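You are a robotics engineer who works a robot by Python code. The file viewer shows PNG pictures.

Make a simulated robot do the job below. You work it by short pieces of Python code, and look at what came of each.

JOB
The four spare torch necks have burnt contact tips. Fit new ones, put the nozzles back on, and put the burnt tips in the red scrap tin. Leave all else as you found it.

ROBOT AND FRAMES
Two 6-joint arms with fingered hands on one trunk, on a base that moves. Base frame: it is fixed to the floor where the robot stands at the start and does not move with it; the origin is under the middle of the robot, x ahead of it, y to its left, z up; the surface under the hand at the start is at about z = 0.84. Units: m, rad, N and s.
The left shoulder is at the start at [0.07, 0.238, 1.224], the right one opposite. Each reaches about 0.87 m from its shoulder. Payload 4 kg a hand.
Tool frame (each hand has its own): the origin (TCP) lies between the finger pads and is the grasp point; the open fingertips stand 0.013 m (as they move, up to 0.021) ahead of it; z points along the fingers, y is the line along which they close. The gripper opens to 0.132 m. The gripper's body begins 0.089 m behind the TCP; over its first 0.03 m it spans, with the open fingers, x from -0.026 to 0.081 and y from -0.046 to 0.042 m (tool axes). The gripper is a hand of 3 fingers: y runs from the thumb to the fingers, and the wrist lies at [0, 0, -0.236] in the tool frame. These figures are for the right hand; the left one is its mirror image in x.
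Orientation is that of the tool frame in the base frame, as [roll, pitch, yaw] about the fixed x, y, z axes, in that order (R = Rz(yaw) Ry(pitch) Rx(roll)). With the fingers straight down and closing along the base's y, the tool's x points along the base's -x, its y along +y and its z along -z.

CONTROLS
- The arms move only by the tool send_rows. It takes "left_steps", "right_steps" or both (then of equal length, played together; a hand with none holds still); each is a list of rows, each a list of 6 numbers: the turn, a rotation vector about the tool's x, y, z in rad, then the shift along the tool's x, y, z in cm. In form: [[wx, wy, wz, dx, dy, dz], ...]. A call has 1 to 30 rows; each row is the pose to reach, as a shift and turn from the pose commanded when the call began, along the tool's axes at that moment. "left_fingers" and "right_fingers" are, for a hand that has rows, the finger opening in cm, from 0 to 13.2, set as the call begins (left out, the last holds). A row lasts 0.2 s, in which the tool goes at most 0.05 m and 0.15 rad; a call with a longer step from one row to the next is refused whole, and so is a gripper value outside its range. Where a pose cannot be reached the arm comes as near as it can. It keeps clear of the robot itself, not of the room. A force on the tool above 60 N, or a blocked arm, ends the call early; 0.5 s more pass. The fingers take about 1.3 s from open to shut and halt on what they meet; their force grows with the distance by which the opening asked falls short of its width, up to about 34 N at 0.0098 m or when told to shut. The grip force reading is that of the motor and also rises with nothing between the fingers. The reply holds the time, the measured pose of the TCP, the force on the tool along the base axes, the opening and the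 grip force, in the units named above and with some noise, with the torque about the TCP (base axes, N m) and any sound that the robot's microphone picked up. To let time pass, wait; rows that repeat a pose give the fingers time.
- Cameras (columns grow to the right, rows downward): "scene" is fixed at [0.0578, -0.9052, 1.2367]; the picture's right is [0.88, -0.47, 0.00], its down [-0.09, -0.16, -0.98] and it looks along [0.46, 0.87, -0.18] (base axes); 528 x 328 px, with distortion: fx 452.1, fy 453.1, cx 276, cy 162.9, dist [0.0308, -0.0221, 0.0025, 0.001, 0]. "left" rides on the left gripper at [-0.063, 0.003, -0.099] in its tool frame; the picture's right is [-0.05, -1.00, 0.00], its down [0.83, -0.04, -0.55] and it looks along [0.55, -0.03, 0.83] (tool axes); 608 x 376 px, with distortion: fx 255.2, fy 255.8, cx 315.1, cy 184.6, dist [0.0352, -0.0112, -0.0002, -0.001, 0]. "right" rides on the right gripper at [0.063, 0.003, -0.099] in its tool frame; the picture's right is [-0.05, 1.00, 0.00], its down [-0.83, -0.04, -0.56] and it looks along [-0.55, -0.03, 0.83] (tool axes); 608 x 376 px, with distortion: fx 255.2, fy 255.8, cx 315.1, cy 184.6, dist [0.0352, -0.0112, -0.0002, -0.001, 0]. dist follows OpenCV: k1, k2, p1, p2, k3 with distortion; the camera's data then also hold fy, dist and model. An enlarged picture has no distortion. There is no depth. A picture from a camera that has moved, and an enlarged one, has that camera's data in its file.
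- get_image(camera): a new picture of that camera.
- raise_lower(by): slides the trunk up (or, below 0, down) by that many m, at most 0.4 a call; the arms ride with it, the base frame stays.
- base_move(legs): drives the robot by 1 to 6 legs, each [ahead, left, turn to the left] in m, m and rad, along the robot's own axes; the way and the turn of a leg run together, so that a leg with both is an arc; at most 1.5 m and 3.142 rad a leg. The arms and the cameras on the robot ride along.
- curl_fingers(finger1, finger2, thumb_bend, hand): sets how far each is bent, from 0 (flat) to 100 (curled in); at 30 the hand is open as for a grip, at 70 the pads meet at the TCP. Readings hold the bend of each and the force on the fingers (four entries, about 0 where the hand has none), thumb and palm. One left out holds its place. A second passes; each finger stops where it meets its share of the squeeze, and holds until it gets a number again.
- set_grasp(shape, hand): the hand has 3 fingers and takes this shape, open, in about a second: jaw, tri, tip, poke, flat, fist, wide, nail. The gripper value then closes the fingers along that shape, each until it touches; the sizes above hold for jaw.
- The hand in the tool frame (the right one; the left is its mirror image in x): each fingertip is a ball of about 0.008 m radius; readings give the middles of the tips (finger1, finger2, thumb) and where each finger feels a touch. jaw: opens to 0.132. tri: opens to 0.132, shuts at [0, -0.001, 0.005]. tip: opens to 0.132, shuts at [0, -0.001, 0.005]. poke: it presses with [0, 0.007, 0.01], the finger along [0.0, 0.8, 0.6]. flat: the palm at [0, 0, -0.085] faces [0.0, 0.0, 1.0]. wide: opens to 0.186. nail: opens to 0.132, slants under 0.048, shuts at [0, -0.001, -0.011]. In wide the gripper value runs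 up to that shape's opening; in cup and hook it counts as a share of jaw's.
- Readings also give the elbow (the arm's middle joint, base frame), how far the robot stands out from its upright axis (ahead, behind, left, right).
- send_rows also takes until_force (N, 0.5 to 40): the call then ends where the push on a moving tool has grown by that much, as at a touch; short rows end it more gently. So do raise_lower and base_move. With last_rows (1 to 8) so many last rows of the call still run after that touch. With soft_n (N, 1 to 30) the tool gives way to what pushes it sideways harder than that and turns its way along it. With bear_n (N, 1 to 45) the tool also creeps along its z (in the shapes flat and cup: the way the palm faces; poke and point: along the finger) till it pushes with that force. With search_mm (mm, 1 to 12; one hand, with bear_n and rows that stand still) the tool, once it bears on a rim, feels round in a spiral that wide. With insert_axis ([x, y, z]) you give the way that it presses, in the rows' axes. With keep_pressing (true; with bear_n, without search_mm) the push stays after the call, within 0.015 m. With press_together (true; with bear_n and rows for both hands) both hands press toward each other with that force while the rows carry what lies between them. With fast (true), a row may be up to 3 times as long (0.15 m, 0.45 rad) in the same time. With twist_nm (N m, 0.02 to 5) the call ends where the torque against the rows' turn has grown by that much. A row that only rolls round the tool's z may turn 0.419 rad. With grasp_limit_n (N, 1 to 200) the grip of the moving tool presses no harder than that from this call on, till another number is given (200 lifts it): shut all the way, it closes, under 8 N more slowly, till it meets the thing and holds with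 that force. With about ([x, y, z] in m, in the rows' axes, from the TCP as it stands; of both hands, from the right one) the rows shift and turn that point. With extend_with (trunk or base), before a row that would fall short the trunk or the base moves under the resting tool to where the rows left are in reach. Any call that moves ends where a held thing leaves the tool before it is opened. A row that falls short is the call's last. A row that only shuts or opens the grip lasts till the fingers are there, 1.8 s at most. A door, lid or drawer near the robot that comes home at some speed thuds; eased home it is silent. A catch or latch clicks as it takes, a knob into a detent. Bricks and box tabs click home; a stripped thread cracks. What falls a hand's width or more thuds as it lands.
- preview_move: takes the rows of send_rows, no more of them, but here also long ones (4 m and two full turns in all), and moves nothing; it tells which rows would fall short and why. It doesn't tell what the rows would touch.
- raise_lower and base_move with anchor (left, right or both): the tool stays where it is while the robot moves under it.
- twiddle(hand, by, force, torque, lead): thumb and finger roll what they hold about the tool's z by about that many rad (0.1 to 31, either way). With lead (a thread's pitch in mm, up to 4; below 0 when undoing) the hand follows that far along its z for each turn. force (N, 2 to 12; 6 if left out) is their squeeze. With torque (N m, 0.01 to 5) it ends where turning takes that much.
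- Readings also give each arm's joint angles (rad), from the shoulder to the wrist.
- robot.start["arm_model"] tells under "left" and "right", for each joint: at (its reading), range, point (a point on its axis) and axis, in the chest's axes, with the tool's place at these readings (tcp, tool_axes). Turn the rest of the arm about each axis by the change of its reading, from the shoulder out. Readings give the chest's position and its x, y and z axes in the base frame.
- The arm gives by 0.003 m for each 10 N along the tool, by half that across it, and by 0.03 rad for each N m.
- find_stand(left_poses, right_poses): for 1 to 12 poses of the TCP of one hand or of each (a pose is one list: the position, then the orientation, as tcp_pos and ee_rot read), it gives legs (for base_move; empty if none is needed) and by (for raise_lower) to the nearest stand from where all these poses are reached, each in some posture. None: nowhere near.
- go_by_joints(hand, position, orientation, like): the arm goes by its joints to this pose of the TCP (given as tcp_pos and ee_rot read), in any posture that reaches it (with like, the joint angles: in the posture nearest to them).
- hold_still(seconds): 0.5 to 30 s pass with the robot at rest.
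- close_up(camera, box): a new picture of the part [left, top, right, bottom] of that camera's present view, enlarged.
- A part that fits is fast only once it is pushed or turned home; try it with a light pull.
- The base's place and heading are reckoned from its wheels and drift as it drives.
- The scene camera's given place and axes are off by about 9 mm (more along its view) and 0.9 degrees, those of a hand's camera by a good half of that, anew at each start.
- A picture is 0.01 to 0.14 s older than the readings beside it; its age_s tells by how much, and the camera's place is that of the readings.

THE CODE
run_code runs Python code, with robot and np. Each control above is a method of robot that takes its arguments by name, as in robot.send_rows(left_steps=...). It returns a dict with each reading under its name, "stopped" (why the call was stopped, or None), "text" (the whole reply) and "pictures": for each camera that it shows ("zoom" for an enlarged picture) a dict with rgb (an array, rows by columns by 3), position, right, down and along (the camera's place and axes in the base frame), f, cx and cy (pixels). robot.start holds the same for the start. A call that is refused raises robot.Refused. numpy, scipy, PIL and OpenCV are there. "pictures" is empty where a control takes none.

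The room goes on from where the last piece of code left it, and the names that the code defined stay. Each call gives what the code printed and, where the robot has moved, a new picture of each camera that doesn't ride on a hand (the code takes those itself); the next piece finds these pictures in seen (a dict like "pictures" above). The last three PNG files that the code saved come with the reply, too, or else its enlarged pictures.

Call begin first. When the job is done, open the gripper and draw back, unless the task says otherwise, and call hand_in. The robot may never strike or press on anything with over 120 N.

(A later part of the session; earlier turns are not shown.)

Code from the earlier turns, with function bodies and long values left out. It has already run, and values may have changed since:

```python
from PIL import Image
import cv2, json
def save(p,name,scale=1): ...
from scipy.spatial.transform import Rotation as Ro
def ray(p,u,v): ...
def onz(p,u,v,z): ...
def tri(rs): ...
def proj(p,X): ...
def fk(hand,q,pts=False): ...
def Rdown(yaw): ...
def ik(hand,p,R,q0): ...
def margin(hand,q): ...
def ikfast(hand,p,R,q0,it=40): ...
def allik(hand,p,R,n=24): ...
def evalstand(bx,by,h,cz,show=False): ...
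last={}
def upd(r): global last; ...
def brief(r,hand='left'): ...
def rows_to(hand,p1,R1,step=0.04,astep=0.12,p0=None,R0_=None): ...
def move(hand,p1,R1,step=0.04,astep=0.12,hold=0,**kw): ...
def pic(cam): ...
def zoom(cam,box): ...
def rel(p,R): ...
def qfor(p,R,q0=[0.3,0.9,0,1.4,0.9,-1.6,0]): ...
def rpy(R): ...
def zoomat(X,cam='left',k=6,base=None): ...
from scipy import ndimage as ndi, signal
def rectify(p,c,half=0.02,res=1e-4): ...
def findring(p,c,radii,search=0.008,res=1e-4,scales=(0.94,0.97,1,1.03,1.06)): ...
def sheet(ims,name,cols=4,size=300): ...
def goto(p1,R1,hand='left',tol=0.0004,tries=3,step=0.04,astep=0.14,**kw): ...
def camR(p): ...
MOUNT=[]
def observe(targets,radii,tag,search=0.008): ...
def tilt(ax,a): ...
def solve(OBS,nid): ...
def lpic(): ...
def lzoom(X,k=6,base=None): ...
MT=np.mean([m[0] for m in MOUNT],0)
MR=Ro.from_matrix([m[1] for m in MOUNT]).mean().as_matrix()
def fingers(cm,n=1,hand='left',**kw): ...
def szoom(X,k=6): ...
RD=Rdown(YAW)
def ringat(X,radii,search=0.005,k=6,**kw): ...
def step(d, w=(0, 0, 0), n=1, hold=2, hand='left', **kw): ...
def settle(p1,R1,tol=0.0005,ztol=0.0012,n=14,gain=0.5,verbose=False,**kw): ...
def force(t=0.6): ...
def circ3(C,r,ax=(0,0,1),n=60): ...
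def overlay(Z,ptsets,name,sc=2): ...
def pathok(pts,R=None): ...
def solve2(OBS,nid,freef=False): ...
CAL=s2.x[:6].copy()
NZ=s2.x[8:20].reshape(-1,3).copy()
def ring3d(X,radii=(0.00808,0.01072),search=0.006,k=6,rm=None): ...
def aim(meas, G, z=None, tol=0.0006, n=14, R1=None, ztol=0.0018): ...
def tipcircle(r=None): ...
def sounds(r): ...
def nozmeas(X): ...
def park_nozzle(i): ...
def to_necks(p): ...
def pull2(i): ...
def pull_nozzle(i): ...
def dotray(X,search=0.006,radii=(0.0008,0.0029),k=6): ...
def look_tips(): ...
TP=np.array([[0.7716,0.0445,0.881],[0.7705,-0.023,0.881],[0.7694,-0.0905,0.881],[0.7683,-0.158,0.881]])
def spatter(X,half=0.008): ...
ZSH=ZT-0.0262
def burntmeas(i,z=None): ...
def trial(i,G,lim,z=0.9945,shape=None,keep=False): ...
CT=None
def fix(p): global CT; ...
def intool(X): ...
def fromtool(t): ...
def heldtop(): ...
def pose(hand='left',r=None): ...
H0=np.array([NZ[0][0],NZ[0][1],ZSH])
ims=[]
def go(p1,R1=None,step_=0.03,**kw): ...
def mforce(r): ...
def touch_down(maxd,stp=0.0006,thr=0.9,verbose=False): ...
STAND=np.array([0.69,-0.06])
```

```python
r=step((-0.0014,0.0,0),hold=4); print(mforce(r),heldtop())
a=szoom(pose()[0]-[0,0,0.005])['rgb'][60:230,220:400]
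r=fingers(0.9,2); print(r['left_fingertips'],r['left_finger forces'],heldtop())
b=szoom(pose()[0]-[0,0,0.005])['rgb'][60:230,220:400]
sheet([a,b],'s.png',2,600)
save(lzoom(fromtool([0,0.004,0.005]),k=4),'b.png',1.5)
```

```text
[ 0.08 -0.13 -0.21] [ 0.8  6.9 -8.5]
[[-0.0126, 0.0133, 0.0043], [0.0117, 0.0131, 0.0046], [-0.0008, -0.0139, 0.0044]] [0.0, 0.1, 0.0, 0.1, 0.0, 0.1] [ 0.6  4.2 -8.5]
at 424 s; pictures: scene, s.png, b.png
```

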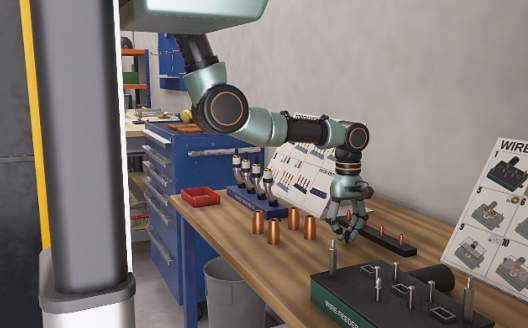

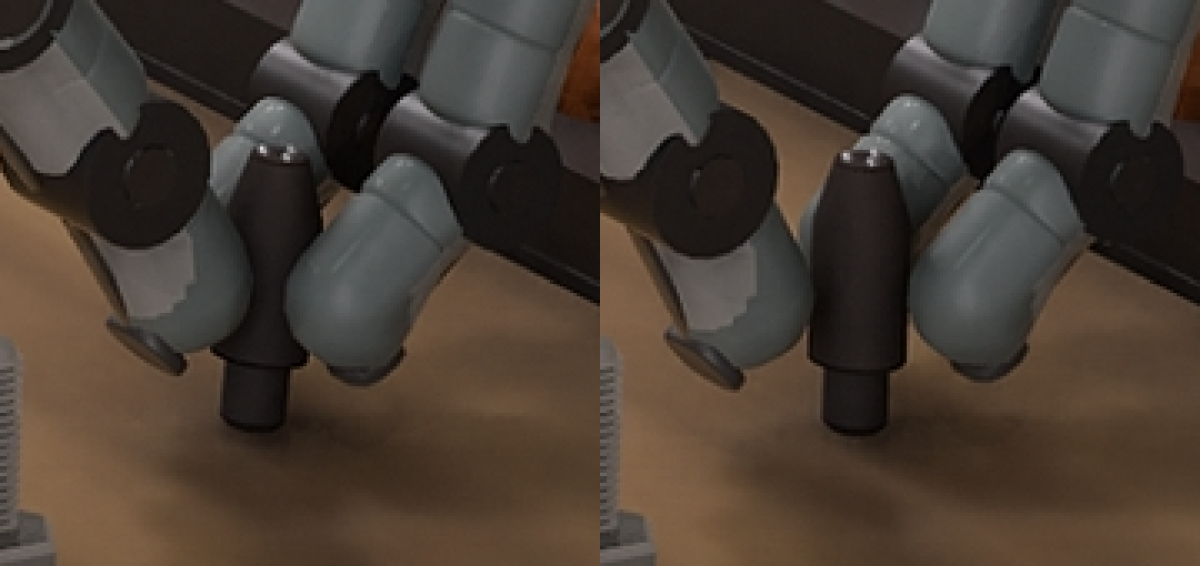

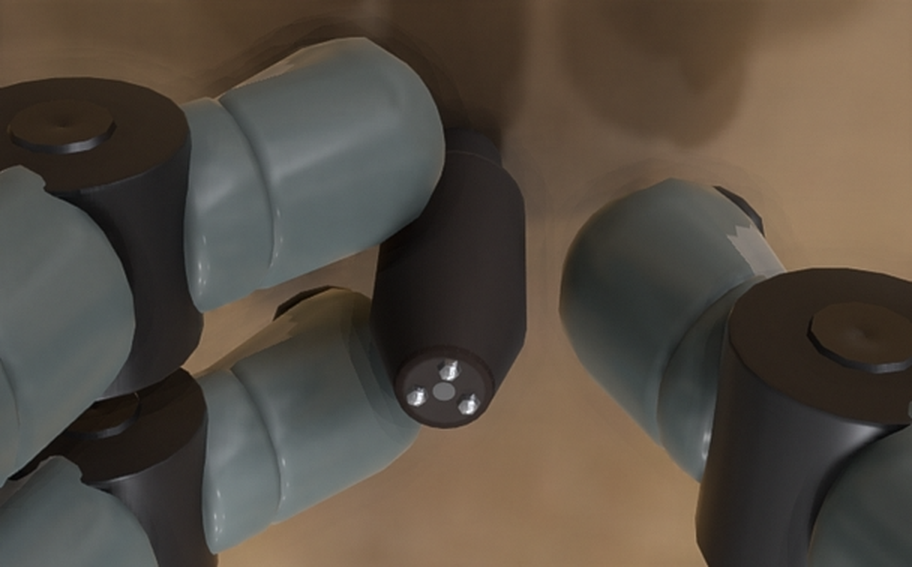

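```python
BURNT={}
r=fingers(2.6,2); lpic(); C,a,vis=spatter(fromtool([0,0.005,-0.0085])); BURNT[0]=C; print(C)
r=step((0,0,0.04),n=5)
def zest():
    return (CT[0][2]+last['left_tcp_pos'][2])/2
def aim(meas,G,z=None,tol=0.0004,n=8,ztol=0.0013,verbose=True):
    zs=[]
    for k in range(n):
        X=meas(); t=intool(X); e=RD@np.array([t[0]-G[0],t[1]-G[1],0]); zs.append(zest())
        e[2]=0
        if z is not None and abs(z-np.mean(zs))>ztol/np.sqrt(len(zs))+0.0002: e[2]=z-np.mean(zs)
        if np.hypot(*e[:2])<tol*(1+k/8) and e[2]==0: break
        assert np.linalg.norm(e)<0.012,('far',e)
        if k==n-1: break
        e[:2]*=0.8
        r=step(e,hold=1); zs=[v+e[2] for v in zs]
        if r['stopped']: raise RuntimeError(r['stopped'])
    if verbose: print('aim',k,'in tool',(t*1000).round(1),'tcp',CT[0],'z',round(np.mean(zs),4))
    return X
def newtop(X,search=0.006):
    Z=lzoom(X); C,rr,q,vis=findring(Z,X,[0.00079,0.00287],search,res=5e-5,scales=(0.92,1,1.08)); return C,rr,q,vis
def newmeas(X):
    def f():
        C,rr,q,vis=newtop(X); assert q>0.5,q; return C
    return f
GT=(0.0003,0.0052)
go(TP[0]+[-0.005,0,0.035]); C=newmeas(TP[0])(); print(C,intool(C))
go([C[0]-0.005,C[1],TP[0][2]-0.0085],step=0.008,until_force=4)
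aim(newmeas(TP[0]),GT,z=TP[0][2]-0.0085)
save(lzoom(fromtool([0,0.004,0.005]),k=4),'b.png',1.5); save(szoom(TP[0]),'z0.png',2)
```

```text
[ 0.6869 -0.0608  0.8722]
[0.7709 0.0449 0.881 ] [-0.001   0.0028  0.0358]
aim 2 in tool [ 0.4  5.  -6.6] tcp [0.7661 0.0447 0.8744] z 0.8734
at 432 s; pictures: scene, b.png, z0.png
```

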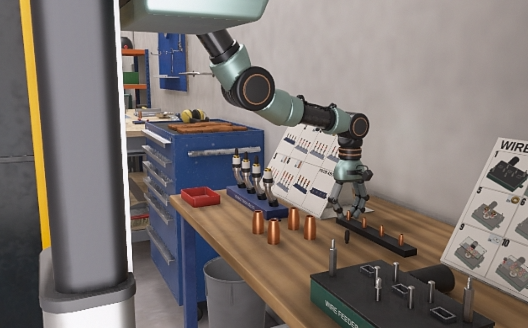

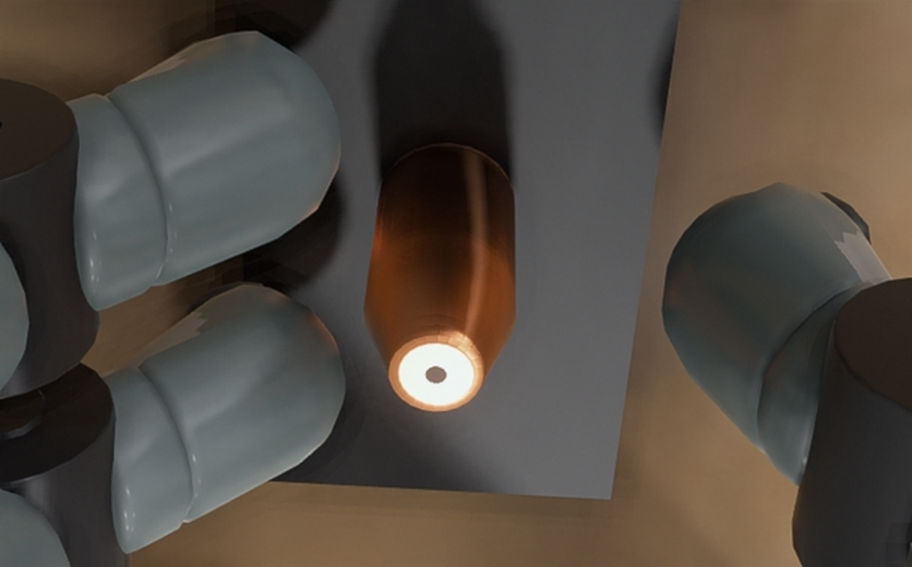

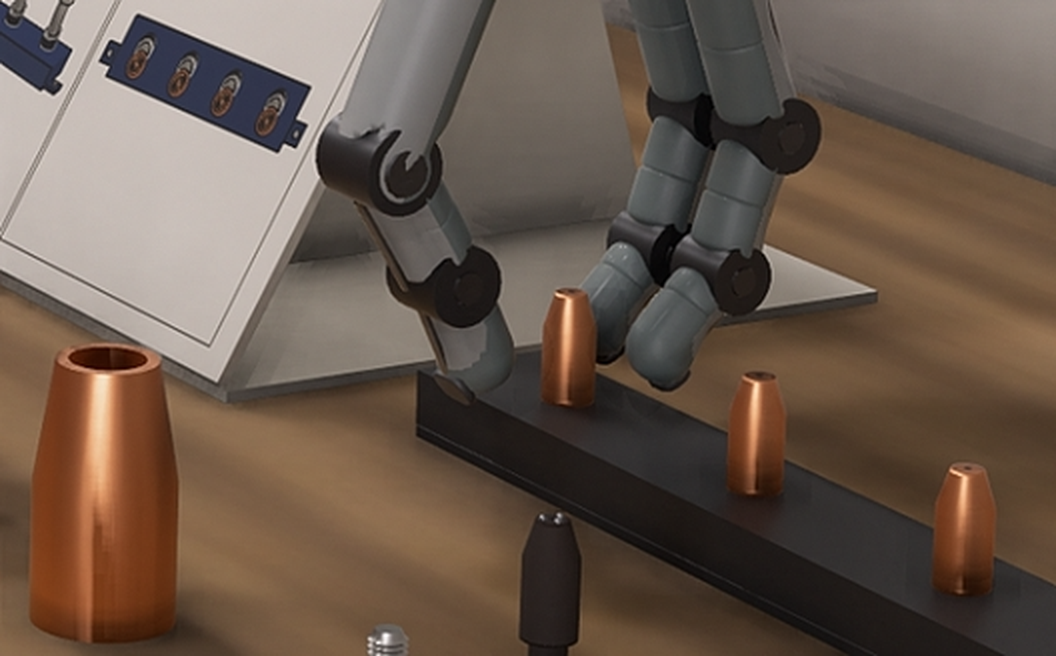

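```python
def tipmodel(top,ax=(0,0,1)):
    ax=np.array(ax,float); ax/=np.linalg.norm(ax)
    return [circ3(np.array(top)-ax*h,r,ax,48) for h,r in [(0,0.00287),(0.010,0.006),(0.026,0.006),(0.035,0.004)]]
r=step((0,0,-0.002),hold=2)
C=aim(newmeas(TP[0]),GT); t0=intool(C)
overlay(lzoom(C-[0,0,0.014],k=5),tipmodel(C),'o0.png',1.5)
def heldnew(zt):
    lpic(); C,rr,q,vis=newtop(fromtool([0,0.006,zt])); return (intool(C)*1000).round(1),(rr*1000).round(2),round(q,2)
r=fingers(0,3,grasp_limit_n=4); F=force(1.0)[0]; print(t0*1000,heldnew(t0[2]),F,(np.array(r['left_fingertips'])*1000).round(1).tolist(),last['left_finger forces'])
for k in range(4):
    r=step((0,0,0.004),n=2,hold=3,until_force=3); print(mforce(r),heldnew(t0[2]),sounds(r))
    if r['stopped']: break
t,_,_=heldnew(t0[2]); Z=lzoom(fromtool([0,0.005,0.004]),k=5); overlay(Z,tipmodel(fromtool(t/1000)),'o1.png',1.5)
save(szoom(TP[0]),'z0.png',2)
```

```text
aim 3 in tool [ 0.6  5.3 -8.4] tcp [0.7646 0.0451 0.8726] z 0.8715
[ 0.5698  5.2666 -8.4124] (array([-0.7,  3.4, -8.4]), array([0.77, 2.89]), np.float64(0.72)) [1.3 1.4 0.1] [[-12.5, 9.5, 5.1], [11.3, 5.9, 6.0], [-0.2, -9.5, 4.6]] [2.3, 2.1, 0.1, 0.0, 2.8, 0.0]
[ 0.81 -0.43 -0.32] (array([-0.6,  2.9, -8.4]), array([0.78, 2.89]), np.float64(0.78)) []
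[ 0.11 -0.28 -0.29] (array([-0.3,  3.6, -8.4]), array([0.76, 2.88]), np.float64(0.81)) []
[ 0.37 -0.29 -0.67] (array([-0.5,  3.8, -8.4]), array([0.77, 2.84]), np.float64(0.84)) []
[ 0.1  -0.02  0.  ] (array([-1. ,  4. , -8.4]), array([0.77, 2.83]), np.float64(0.78)) []
at 442 s; pictures: scene, o0.png, o1.png, z0.png
```

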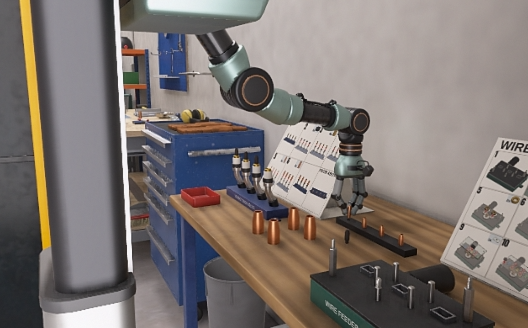

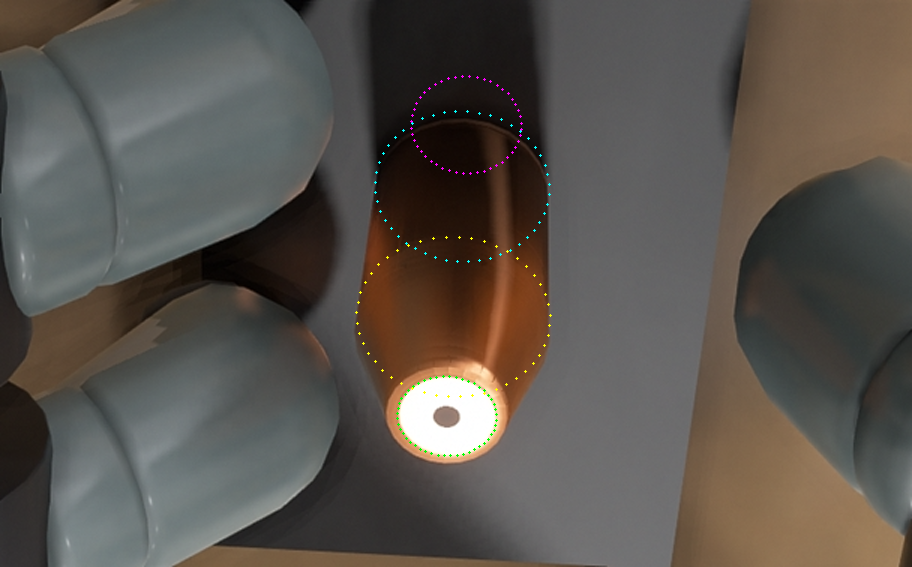

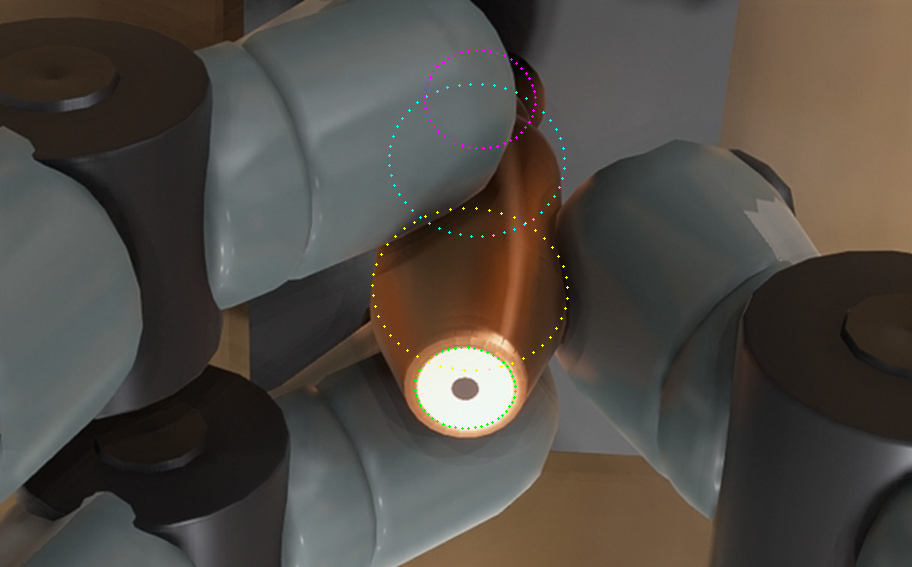

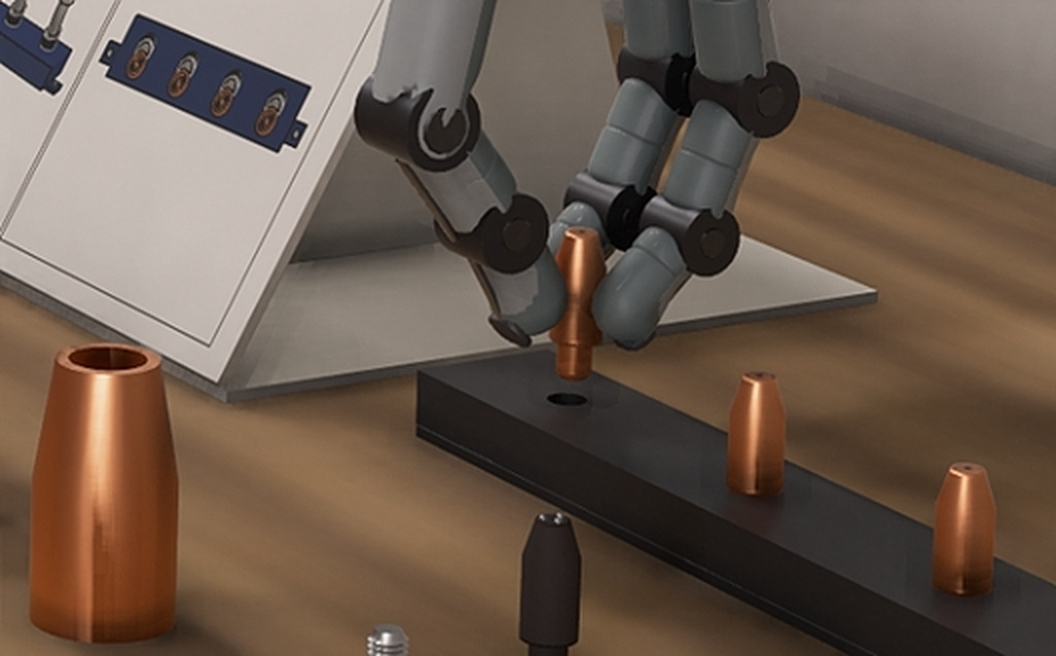

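```python
def projv(Z,Q):
    Q=Q-Z['position']; z=Q@Z['along']; return np.stack([Z['cx']+Z['f']*(Q@Z['right'])/z,Z['cy']+Z['f']*(Q@Z['down'])/z],-1)
def silhouette(Z,top,ax,prof):
    # outline samples (pixel, outward normal) of a body of revolution; prof = convex pieces [(h,r),...]
    from scipy.spatial import ConvexHull
    polys=[]
    for piece in prof:
        P=projv(Z,np.vstack([np.array(circ3(top-ax*h,r,ax,40)) for h,r in piece])); polys.append(P[ConvexHull(P).vertices].astype(np.float32))
    pts=[];nr=[]
    for k,P in enumerate(polys):
        Q=np.roll(P,-1,0); L=np.linalg.norm(Q-P,axis=1); s=np.r_[0,np.cumsum(L)]; t=np.arange(0,s[-1],3.0); i=np.minimum(np.searchsorted(s,t,'right')-1,len(P)-1)
        X=P[i]+(Q[i]-P[i])*((t-s[i])/L[i])[:,None]; T=(Q[i]-P[i])/L[i][:,None]; N=np.stack([T[:,1],-T[:,0]],1)
        if k>0:
            keep=np.array([cv2.pointPolygonTest(polys[0],(float(a),float(b)),False)<0 for a,b in X]); X,N=X[keep],N[keep]
        pts.append(X);nr.append(N)
    return np.vstack(pts),np.vstack(nr)
TIPPROF=[[(0.0006,0.0036),(0.0097,0.006),(0.0248,0.006)],[(0.025,0.004),(0.0337,0.004)]]
def fit_tilt(Z,top,prof=TIPPROF,rng_=10,name=None):
    im=np.asarray(Z['rgb']).astype(np.float32); g=np.sqrt(im+5)
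    gx=ndi.gaussian_filter(g,(1.3,1.3,0),order=(0,1,0)); gy=ndi.gaussian_filter(g,(1.3,1.3,0),order=(1,0,0))
    sm=ndi.gaussian_filter(im,(1.5,1.5,0)); notf=(sm[...,0]>sm[...,1]*1.04).astype(np.float32)
    Rt=Z['tool'][1]; H,W=im.shape[:2]
    def axis(a): 
        v=Rt@np.array([np.tan(np.radians(a[0])),np.tan(np.radians(a[1])),-1]); return v/np.linalg.norm(v)
    def score(a):
        X,N=silhouette(Z,top,axis(a),prof); ok=(X[:,0]>5)&(X[:,0]<W-6)&(X[:,1]>5)&(X[:,1]<H-6); X,N=X[ok],N[ok]
        c=[X[:,1],X[:,0]]; e=np.sqrt(sum((ndi.map_coordinates(gx[...,k],c,order=1)*N[:,0]+ndi.map_coordinates(gy[...,k],c,order=1)*N[:,1])**2 for k in range(3)))
        I=X-4*N; w=ndi.map_coordinates(notf,[I[:,1],I[:,0]],order=0)
        return (w*(e/(e+0.3)-0.2)).sum()
    grid=[(a,b) for a in np.arange(-rng_,rng_+.1,1.0) for b in np.arange(-rng_,rng_+.1,1.0)]
    sc=[score(a) for a in grid]; a0=np.array(grid[int(np.argmax(sc))])
    grid=[a0+(a,b) for a in np.arange(-1,1.1,0.25) for b in np.arange(-1,1.1,0.25)]
    sc=[score(a) for a in grid]; a0=grid[int(np.argmax(sc))]; ax=axis(a0)
    X,N=silhouette(Z,top,ax,prof); vis=cv2.resize(im.astype(np.uint8),None,fx=2,fy=2,interpolation=cv2.INTER_CUBIC)
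    for u,v in X[::2]: cv2.circle(vis,(int(round(2*u+.5)),int(round(2*v+.5))),1,(0,255,0),-1)
    if name: Image.fromarray(vis).save(name)
    return a0,ax,vis
def held_pose(zt,burnt=False,name='fit.png'):
    lpic(); X=fromtool([0,0.006,zt])
    C=spatter(X+[0,0,0.0004])[0] if burnt else newtop(X)[0]
    t=intool(C)
    if burnt: t[2]=zt
    Z=lzoom(fromtool([0,0.005,0.004]),k=5); top=fromtool(t)
    a,ax,vis=fit_tilt(Z,top,name=name); stud=intool(top-ax*0.034)
    print('top',(t*1000).round(1),'tilt',a,'stud',(stud*1000).round(1)); return t,a,stud
ZTOP=t0[2]
go((0.755,0.04,0.93)); go((0.65,0.06,0.97)); go((0.62,0.11,0.98)); go((0.612,0.14,1.03)); go((0.609,0.218,1.03))
t,a,stud=held_pose(ZTOP)
save(szoom(NZ[0]-[0,0,0.005]),'z0.png',2)
```

```text
top [-1.3  5.  -8.4] tilt [-8.75 -0.75] stud [ 3.8  5.4 25.2]
at 448 s; pictures: scene, fit.png, z0.png
```

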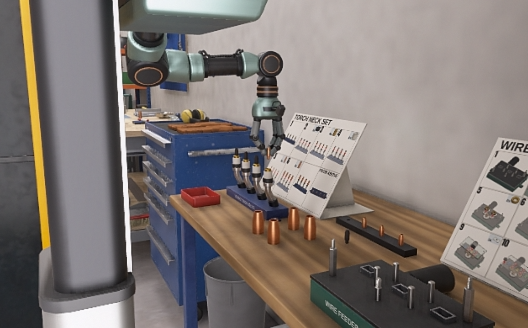

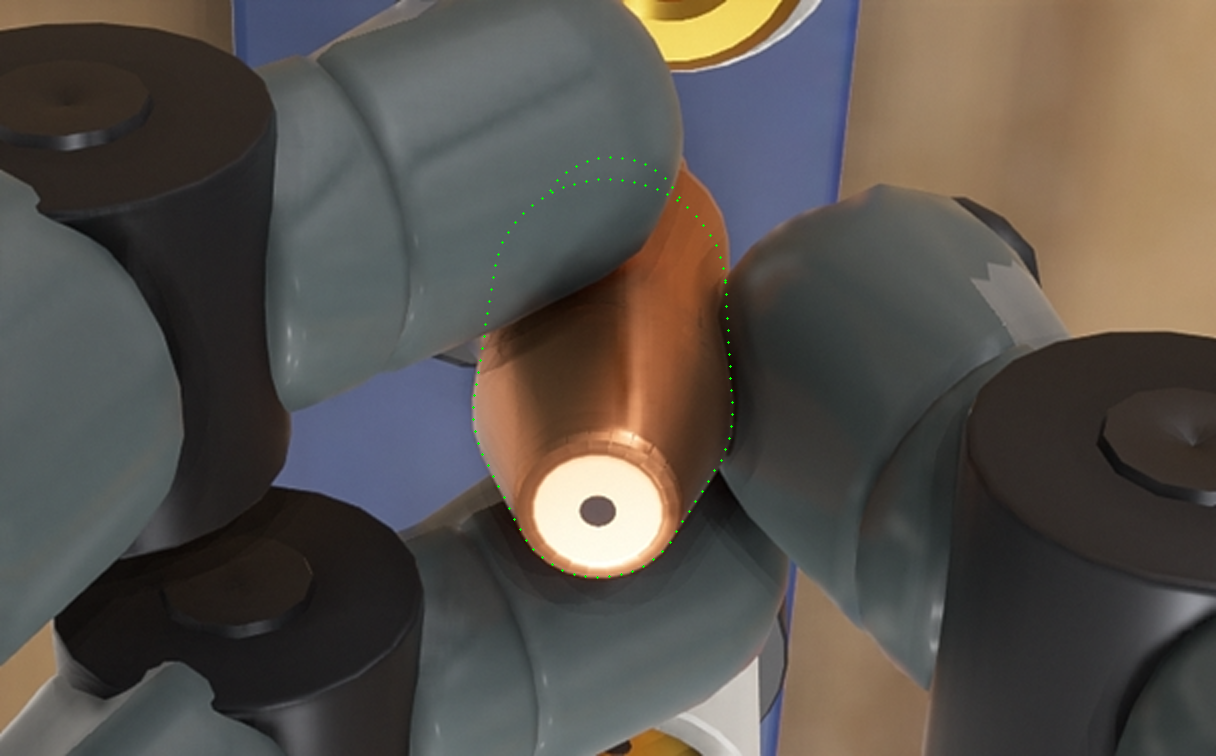

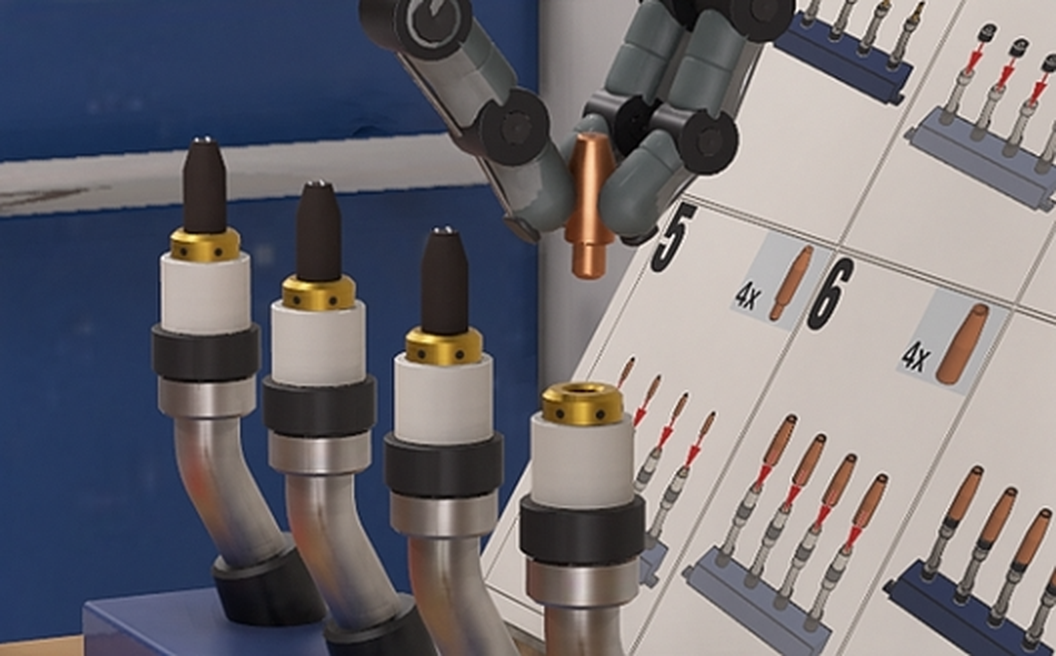

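```python
def fit_tilt(Z,top,prof=None,rng_=10,name=None):
    prof=prof or TIPPROF
    im=np.asarray(Z['rgb']).astype(np.float32); g=np.sqrt(im+5)
    gx=ndi.gaussian_filter(g,(1.3,1.3,0),order=(0,1,0)); gy=ndi.gaussian_filter(g,(1.3,1.3,0),order=(1,0,0))
    sm=ndi.gaussian_filter(im,(1.5,1.5,0)); notf=(sm[...,0]>sm[...,1]*1.04).astype(np.float32)
    fing=((sm[...,0]<sm[...,1]*1.04)&(sm[...,2]<sm[...,1]*1.13)).astype(np.float32)
    Rt=Z['tool'][1]; H,W=im.shape[:2]; v0=proj(Z,top-np.array([0,0,0.013]))[1]
    def axis(a): 
        v=Rt@np.array([np.tan(np.radians(a[0])),np.tan(np.radians(a[1])),-1]); return v/np.linalg.norm(v)
    def score(a):
        X,N=silhouette(Z,top,axis(a),prof); ok=(X[:,0]>5)&(X[:,0]<W-6)&(X[:,1]>5)&(X[:,1]<H-6); X,N=X[ok],N[ok]
        c=[X[:,1],X[:,0]]; e=np.sqrt(sum((ndi.map_coordinates(gx[...,k],c,order=1)*N[:,0]+ndi.map_coordinates(gy[...,k],c,order=1)*N[:,1])**2 for k in range(3)))
        I=X-4*N; O=X+4*N; w=ndi.map_coordinates(notf,[I[:,1],I[:,0]],order=0)
        far=X[:,1]<v0; w=w*np.where(far,3*(1-ndi.map_coordinates(fing,[O[:,1],O[:,0]],order=0)),1)
        return (w*(e/(e+0.5)-0.2)).sum()
    grid=[(a,b) for a in np.arange(-rng_,rng_+.1,1.0) for b in np.arange(-rng_,rng_+.1,1.0)]
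    sc=[score(a) for a in grid]; a0=np.array(grid[int(np.argmax(sc))])
    grid=[a0+(a,b) for a in np.arange(-1,1.1,0.25) for b in np.arange(-1,1.1,0.25)]
    sc=[score(a) for a in grid]; a0=grid[int(np.argmax(sc))]; ax=axis(a0)
    X,N=silhouette(Z,top,ax,prof); vis=cv2.resize(im.astype(np.uint8),None,fx=2,fy=2,interpolation=cv2.INTER_CUBIC)
    for u,v in X[::2]: cv2.circle(vis,(int(round(2*u+.5)),int(round(2*v+.5))),1,(0,255,0),-1)
    if name: Image.fromarray(vis).save(name)
    return a0,ax,vis
TIPPROF=[[(0.0006,0.00355),(0.0100,0.00595),(0.0248,0.00595)],[(0.025,0.004),(0.0337,0.004)]]
t,a,stud=held_pose(ZTOP)
HOLE=[np.array([x[0]+0.0005,x[1],0.9765]) for x in NZ]
def holemeas(i):
    def f():
        C3,C,q,vis=ring3d(HOLE[i],radii=(0.00522,0.00804),search=0.004); assert q>0.4,q; f.q=q; f.C=C; return C3
    return f
m=holemeas(0); C=m(); print(C,m.C,m.q,intool(C))
```

```text
top [-1.3  5.  -8.4] tilt [-4.  -0.5] stud [ 1.   5.3 25.5]
[0.6137 0.2185 0.9767] [0.6137 0.2186 0.9765] 0.85 [-0.0003  0.0029  0.0534]
at 448 s; pictures: fit.png
```

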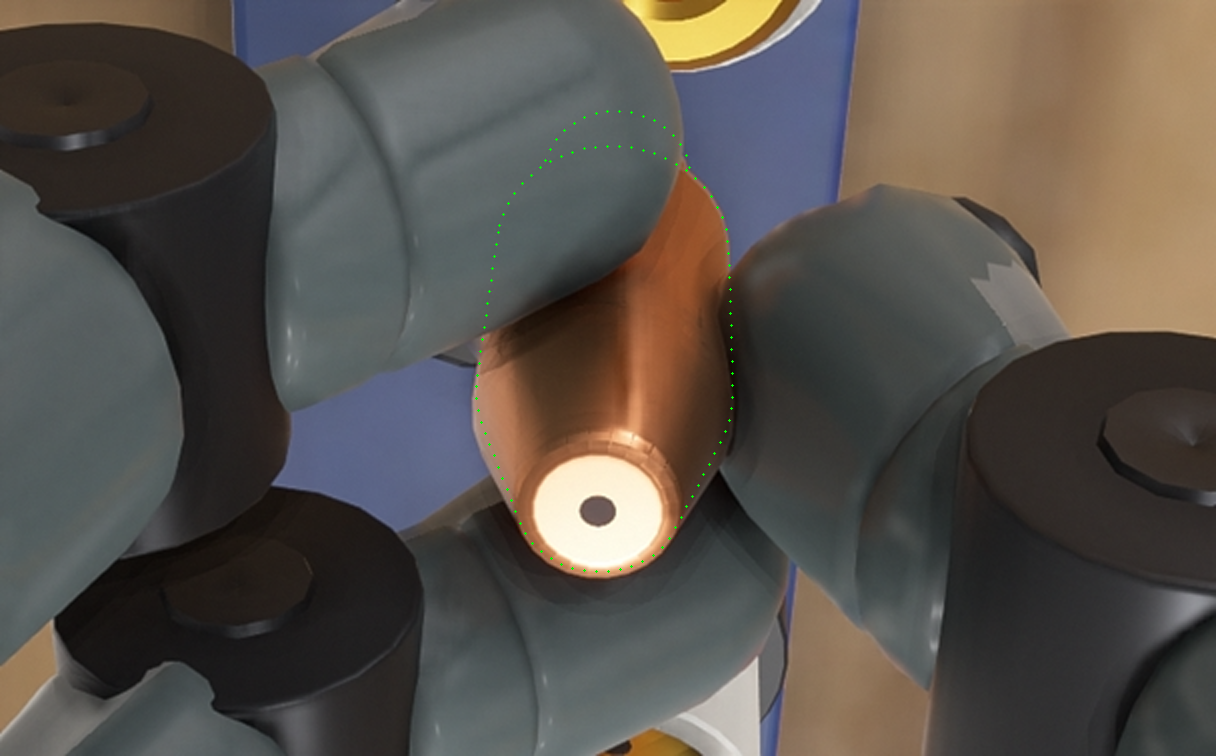

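```python
def crop(Z,X,w=70,h=70,sc=6):
    u,v=proj(Z,X); u,v=int(u),int(v); im=np.asarray(Z['rgb'])[max(0,v-h):v+h,max(0,u-w):u+w]
    return cv2.resize(im,None,fx=sc,fy=sc,interpolation=cv2.INTER_CUBIC)
SOFF=np.array([0,0,0.012])   # scene camera sees things about this much higher than its stated pose says
C=aim(holemeas(0),stud[:2],tol=0.0003); gap=intool(C)[2]-stud[2]; print('gap',gap)
r=step((0,0,-(gap-0.0025)),n=6,until_force=3); print(sounds(r))
Z=szoom(HOLE[0]+SOFF); Image.fromarray(crop(Z,HOLE[0]+SOFF+[0,0,0.008])).save('z0.png')
Z=lzoom(fromtool([0,0.005,0.012]),k=5); overlay(Z,[circ3(fromtool([stud[0],stud[1],stud[2]+0.0025]),r_) for r_ in (0.00522,0.00804)],'o.png')
```

```text
aim 3 in tool [ 1.1  5.5 53.3] tcp [0.6089 0.2178 1.0299] z 1.0297
gap 0.027813179053481737
[]
at 451 s; pictures: scene, z0.png, o.png
```

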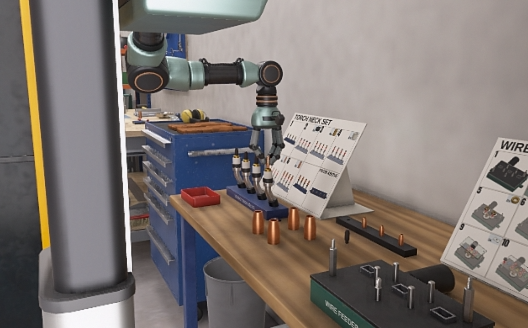

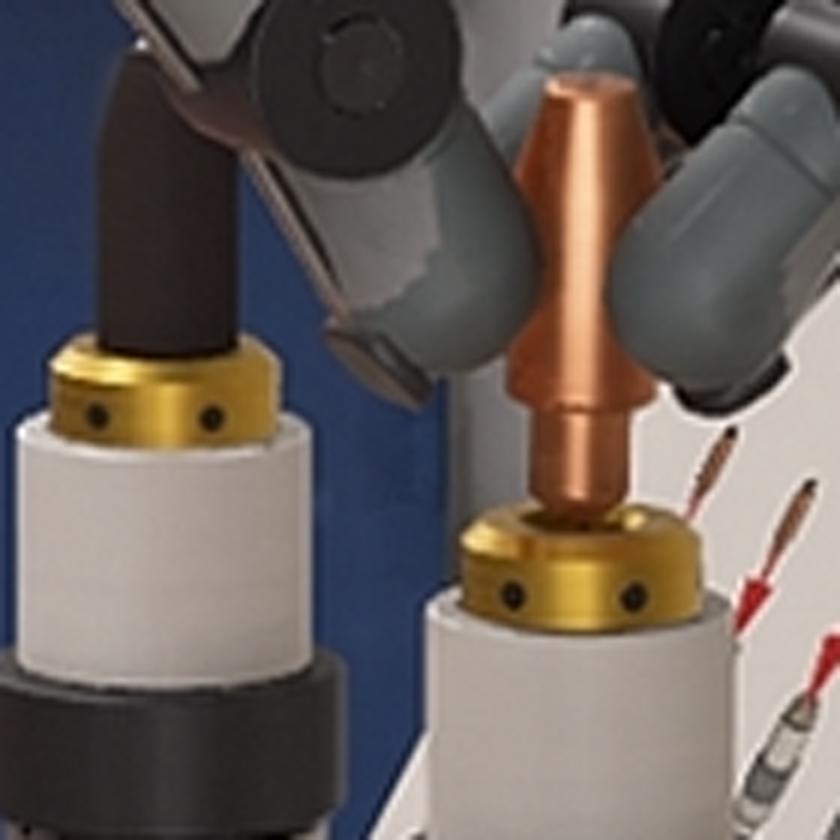

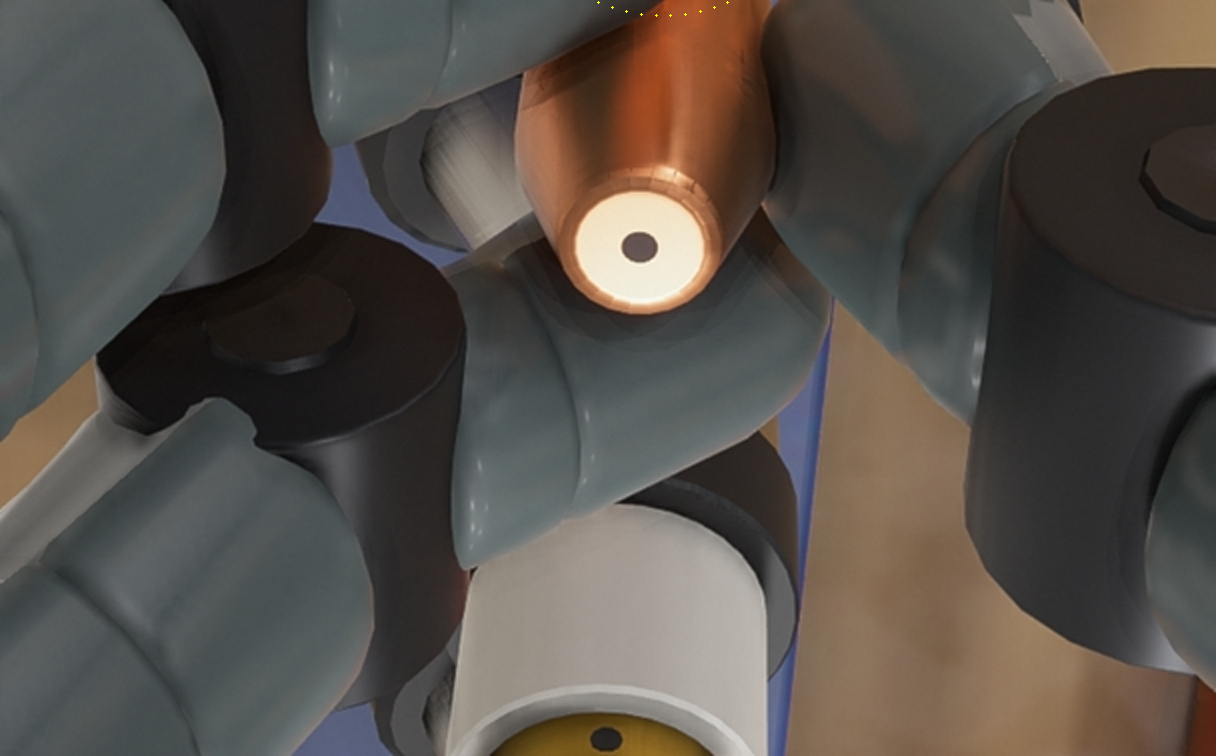

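```python
def insert(maxd=0.013,stp=0.001,thr=1.5):
    F0=force(1.0)[0]; d=0; log=[]
    while d<maxd-1e-6:
        r=step((0,0,-stp),hold=4); d+=stp; F=mforce(r)-F0; log.append('%.0f:%s%s'%(d*1000,F.round(1),sounds(r) or ''))
        if F[2]>thr: break
    print(' '.join(log)); return d,F
d,F=insert()
Z=szoom(HOLE[0]+SOFF); Image.fromarray(crop(Z,HOLE[0]+SOFF+[0,0,0.008])).save('z0.png')
```

```text
1:[ 1.  -0.5  0. ] 2:[ 1.  -0.5 -0. ] 3:[ 0.9 -0.1 -0.2] 4:[ 0.9 -0.2 -0.3] 5:[ 1.1  0.1 -0.4] 6:[ 1.1 -0.4 -0.2] 7:[ 1.2 -0.2 -0.5] 8:[ 1.2  0.1 -0.1] 9:[ 1.2 -0.  -0.3] 10:[1.5 0.4 0.4] 11:[1.4 0.3 1.6]
at 465 s; pictures: scene, z0.png
```

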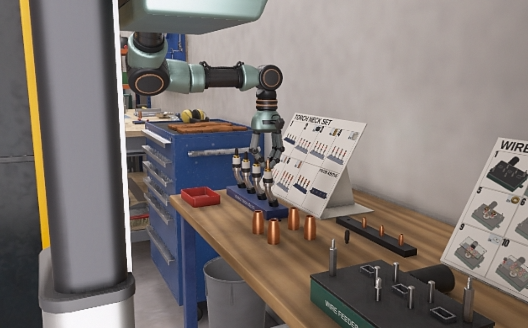

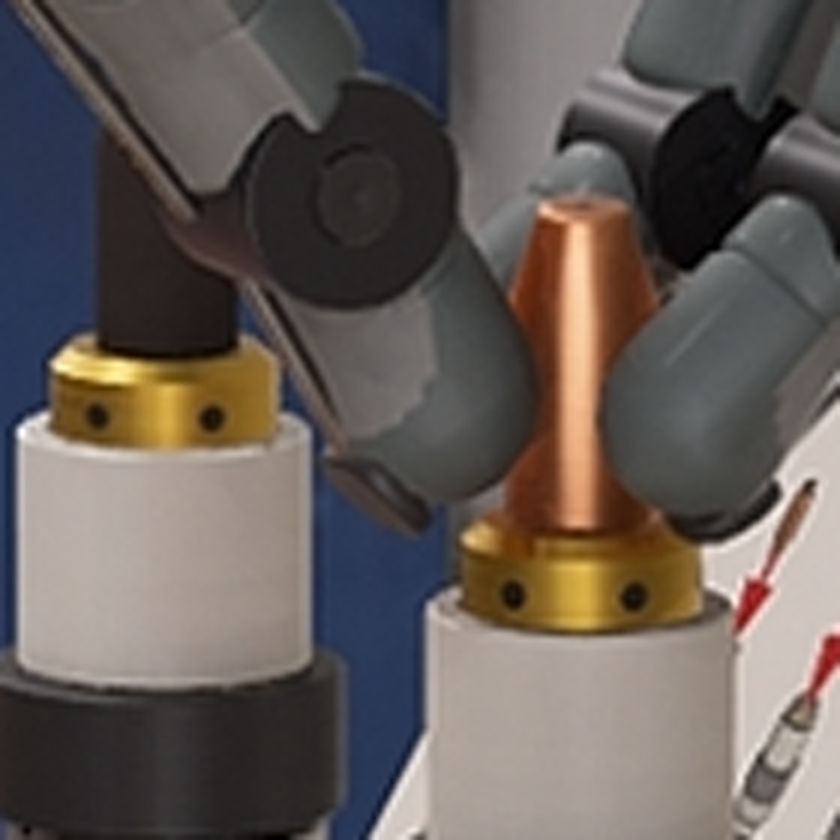

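```python
def lzoom(X,k=6,base=None): return fix(zoomat(X,base=base or lpic(),k=k))
r=fingers(1.0,1); r=fingers(2.6,2); r=step((0,0,0.035),n=5)
ZT=1.0015; BT=[np.array([x[0],x[1],ZT+0.0004]) for x in HOLE]
def grab(X,meas,zt=-0.0088,lim=4):
    go(X+[-0.005,0,0.03]); C=meas(); 
    go([C[0]-0.005,C[1],X[2]+zt],step=0.008,until_force=4)
    C=aim(meas,GT,z=X[2]+zt); t0=intool(C); t0[2]=zest()-X[2]; t0[2]=np.clip(t0[2],zt-0.001,zt+0.001)
    r=fingers(0,3,grasp_limit_n=lim); F=force(1.0)[0]; print('grip F',F,(np.array(r['left_fingertips'])*1000).round(1).tolist(),last['left_finger forces'])
    return t0
def lift_out(n=8,stp=0.002):
    log=[]
    for k in range(n):
        r=step((0,0,stp),hold=3,until_force=4); F=mforce(r); log.append('%s%s'%(F.round(1),sounds(r) or ''))
        if r['stopped'] or F[2]<-3: print(' '.join(log)); raise RuntimeError('holds')
    print(' '.join(log))
t0=grab(BT[1]-[0,0,0.0004],burntmeas(1)); print(t0)
lift_out(12,0.0012)
r=step((0,0,0.02),n=4)
t,a,stud=held_pose(t0[2],burnt=True)
save(szoom(NZ[0]-[0,0,0.005]),'z0.png',2)
```

```text
aim 5 in tool [ 0.7  4.9 -8.9] tcp [0.6094 0.2987 0.993 ] z 0.9922
grip F [2.2 0.  1.2] [[-12.2, 12.8, 5.6], [11.7, 10.9, 6.2], [0.3, -8.8, 3.2]] [3.6, 4.2, 0.0, 0.0, 2.9, 0.0]
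[ 0.0007  0.0049 -0.0086]
[ 2.8 -0.2  0.5] [ 2.7 -0.4 -1.4] [ 3.4 -0.2 -3.7]
Traceback (most recent call last):
  File "code60", line 18, in <module>
    lift_out(12,0.0012)
    ~~~~~~~~^^^^^^^^^^^
  File "code60", line 15, in lift_out
    if r['stopped'] or F[2]<-3: print(' '.join(log)); raise RuntimeError('holds')
                                                      ^^^^^^^^^^^^^^^^^^^^^^^^^^^
RuntimeError: holds
at 480 s; pictures: scene, 1150_zoom.png, 1154_zoom.png, 1158_zoom.png
```

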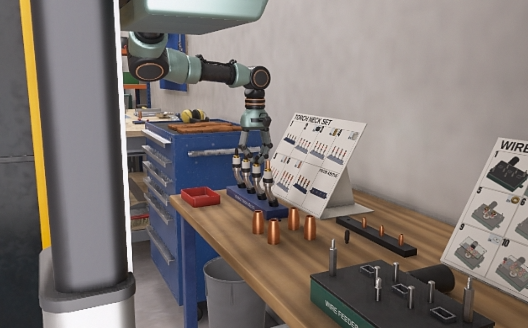

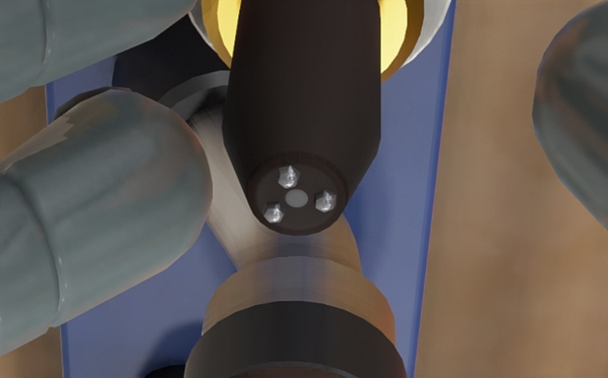

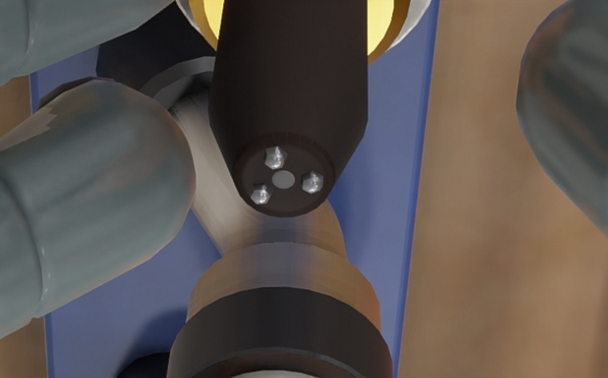

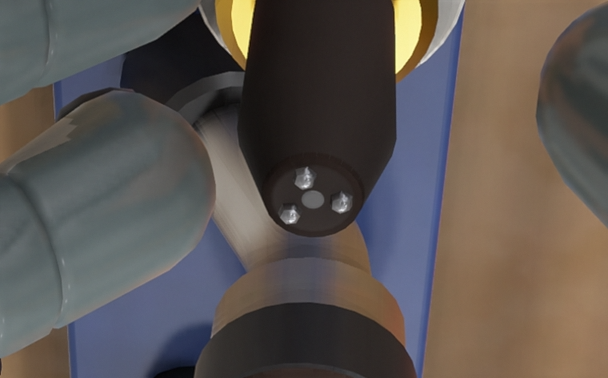

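```python
Z=szoom(HOLE[1]+SOFF); a=crop(Z,HOLE[1]+SOFF+[0,0,0.008]); print(heldtop())
r=step((0,0,-0.0024),hold=4); print(mforce(r),heldtop())
for k in range(3):
    if mforce(r)[0]>0.7: r=step((0.0007,0,0),hold=4); print(mforce(r),heldtop(),r['left_finger forces'])
for k in range(4):
    r=step((0,0,0.001),hold=4); print('up',mforce(r),heldtop(),sounds(r))
    if mforce(r)[2]<-3: break
Z=szoom(HOLE[1]+SOFF); b=crop(Z,HOLE[1]+SOFF+[0,0,0.008]); sheet([a,b],'s.png',2,650)
save(lzoom(fromtool([0,0.005,0.004]),k=4),'b.png',1.5)
```

```text
[ 1.7  7.7 -8.5]
[ 2.83  1.72 -2.09] [ 1.8  7.7 -8.5]
[ 1.72  0.64 -2.38] [ 1.8  7.6 -8.5] [3.0, 4.3, 0.1, 0.0, 2.4, 0.0]
[ 0.21  0.7  -2.16] [ 1.9  7.1 -8.5] [2.6, 4.1, 0.1, 0.0, 3.3, 0.0]
up [ 0.42  0.29 -3.56] [ 1.6  7.  -8.5] []
at 485 s; pictures: scene, s.png, b.png
```

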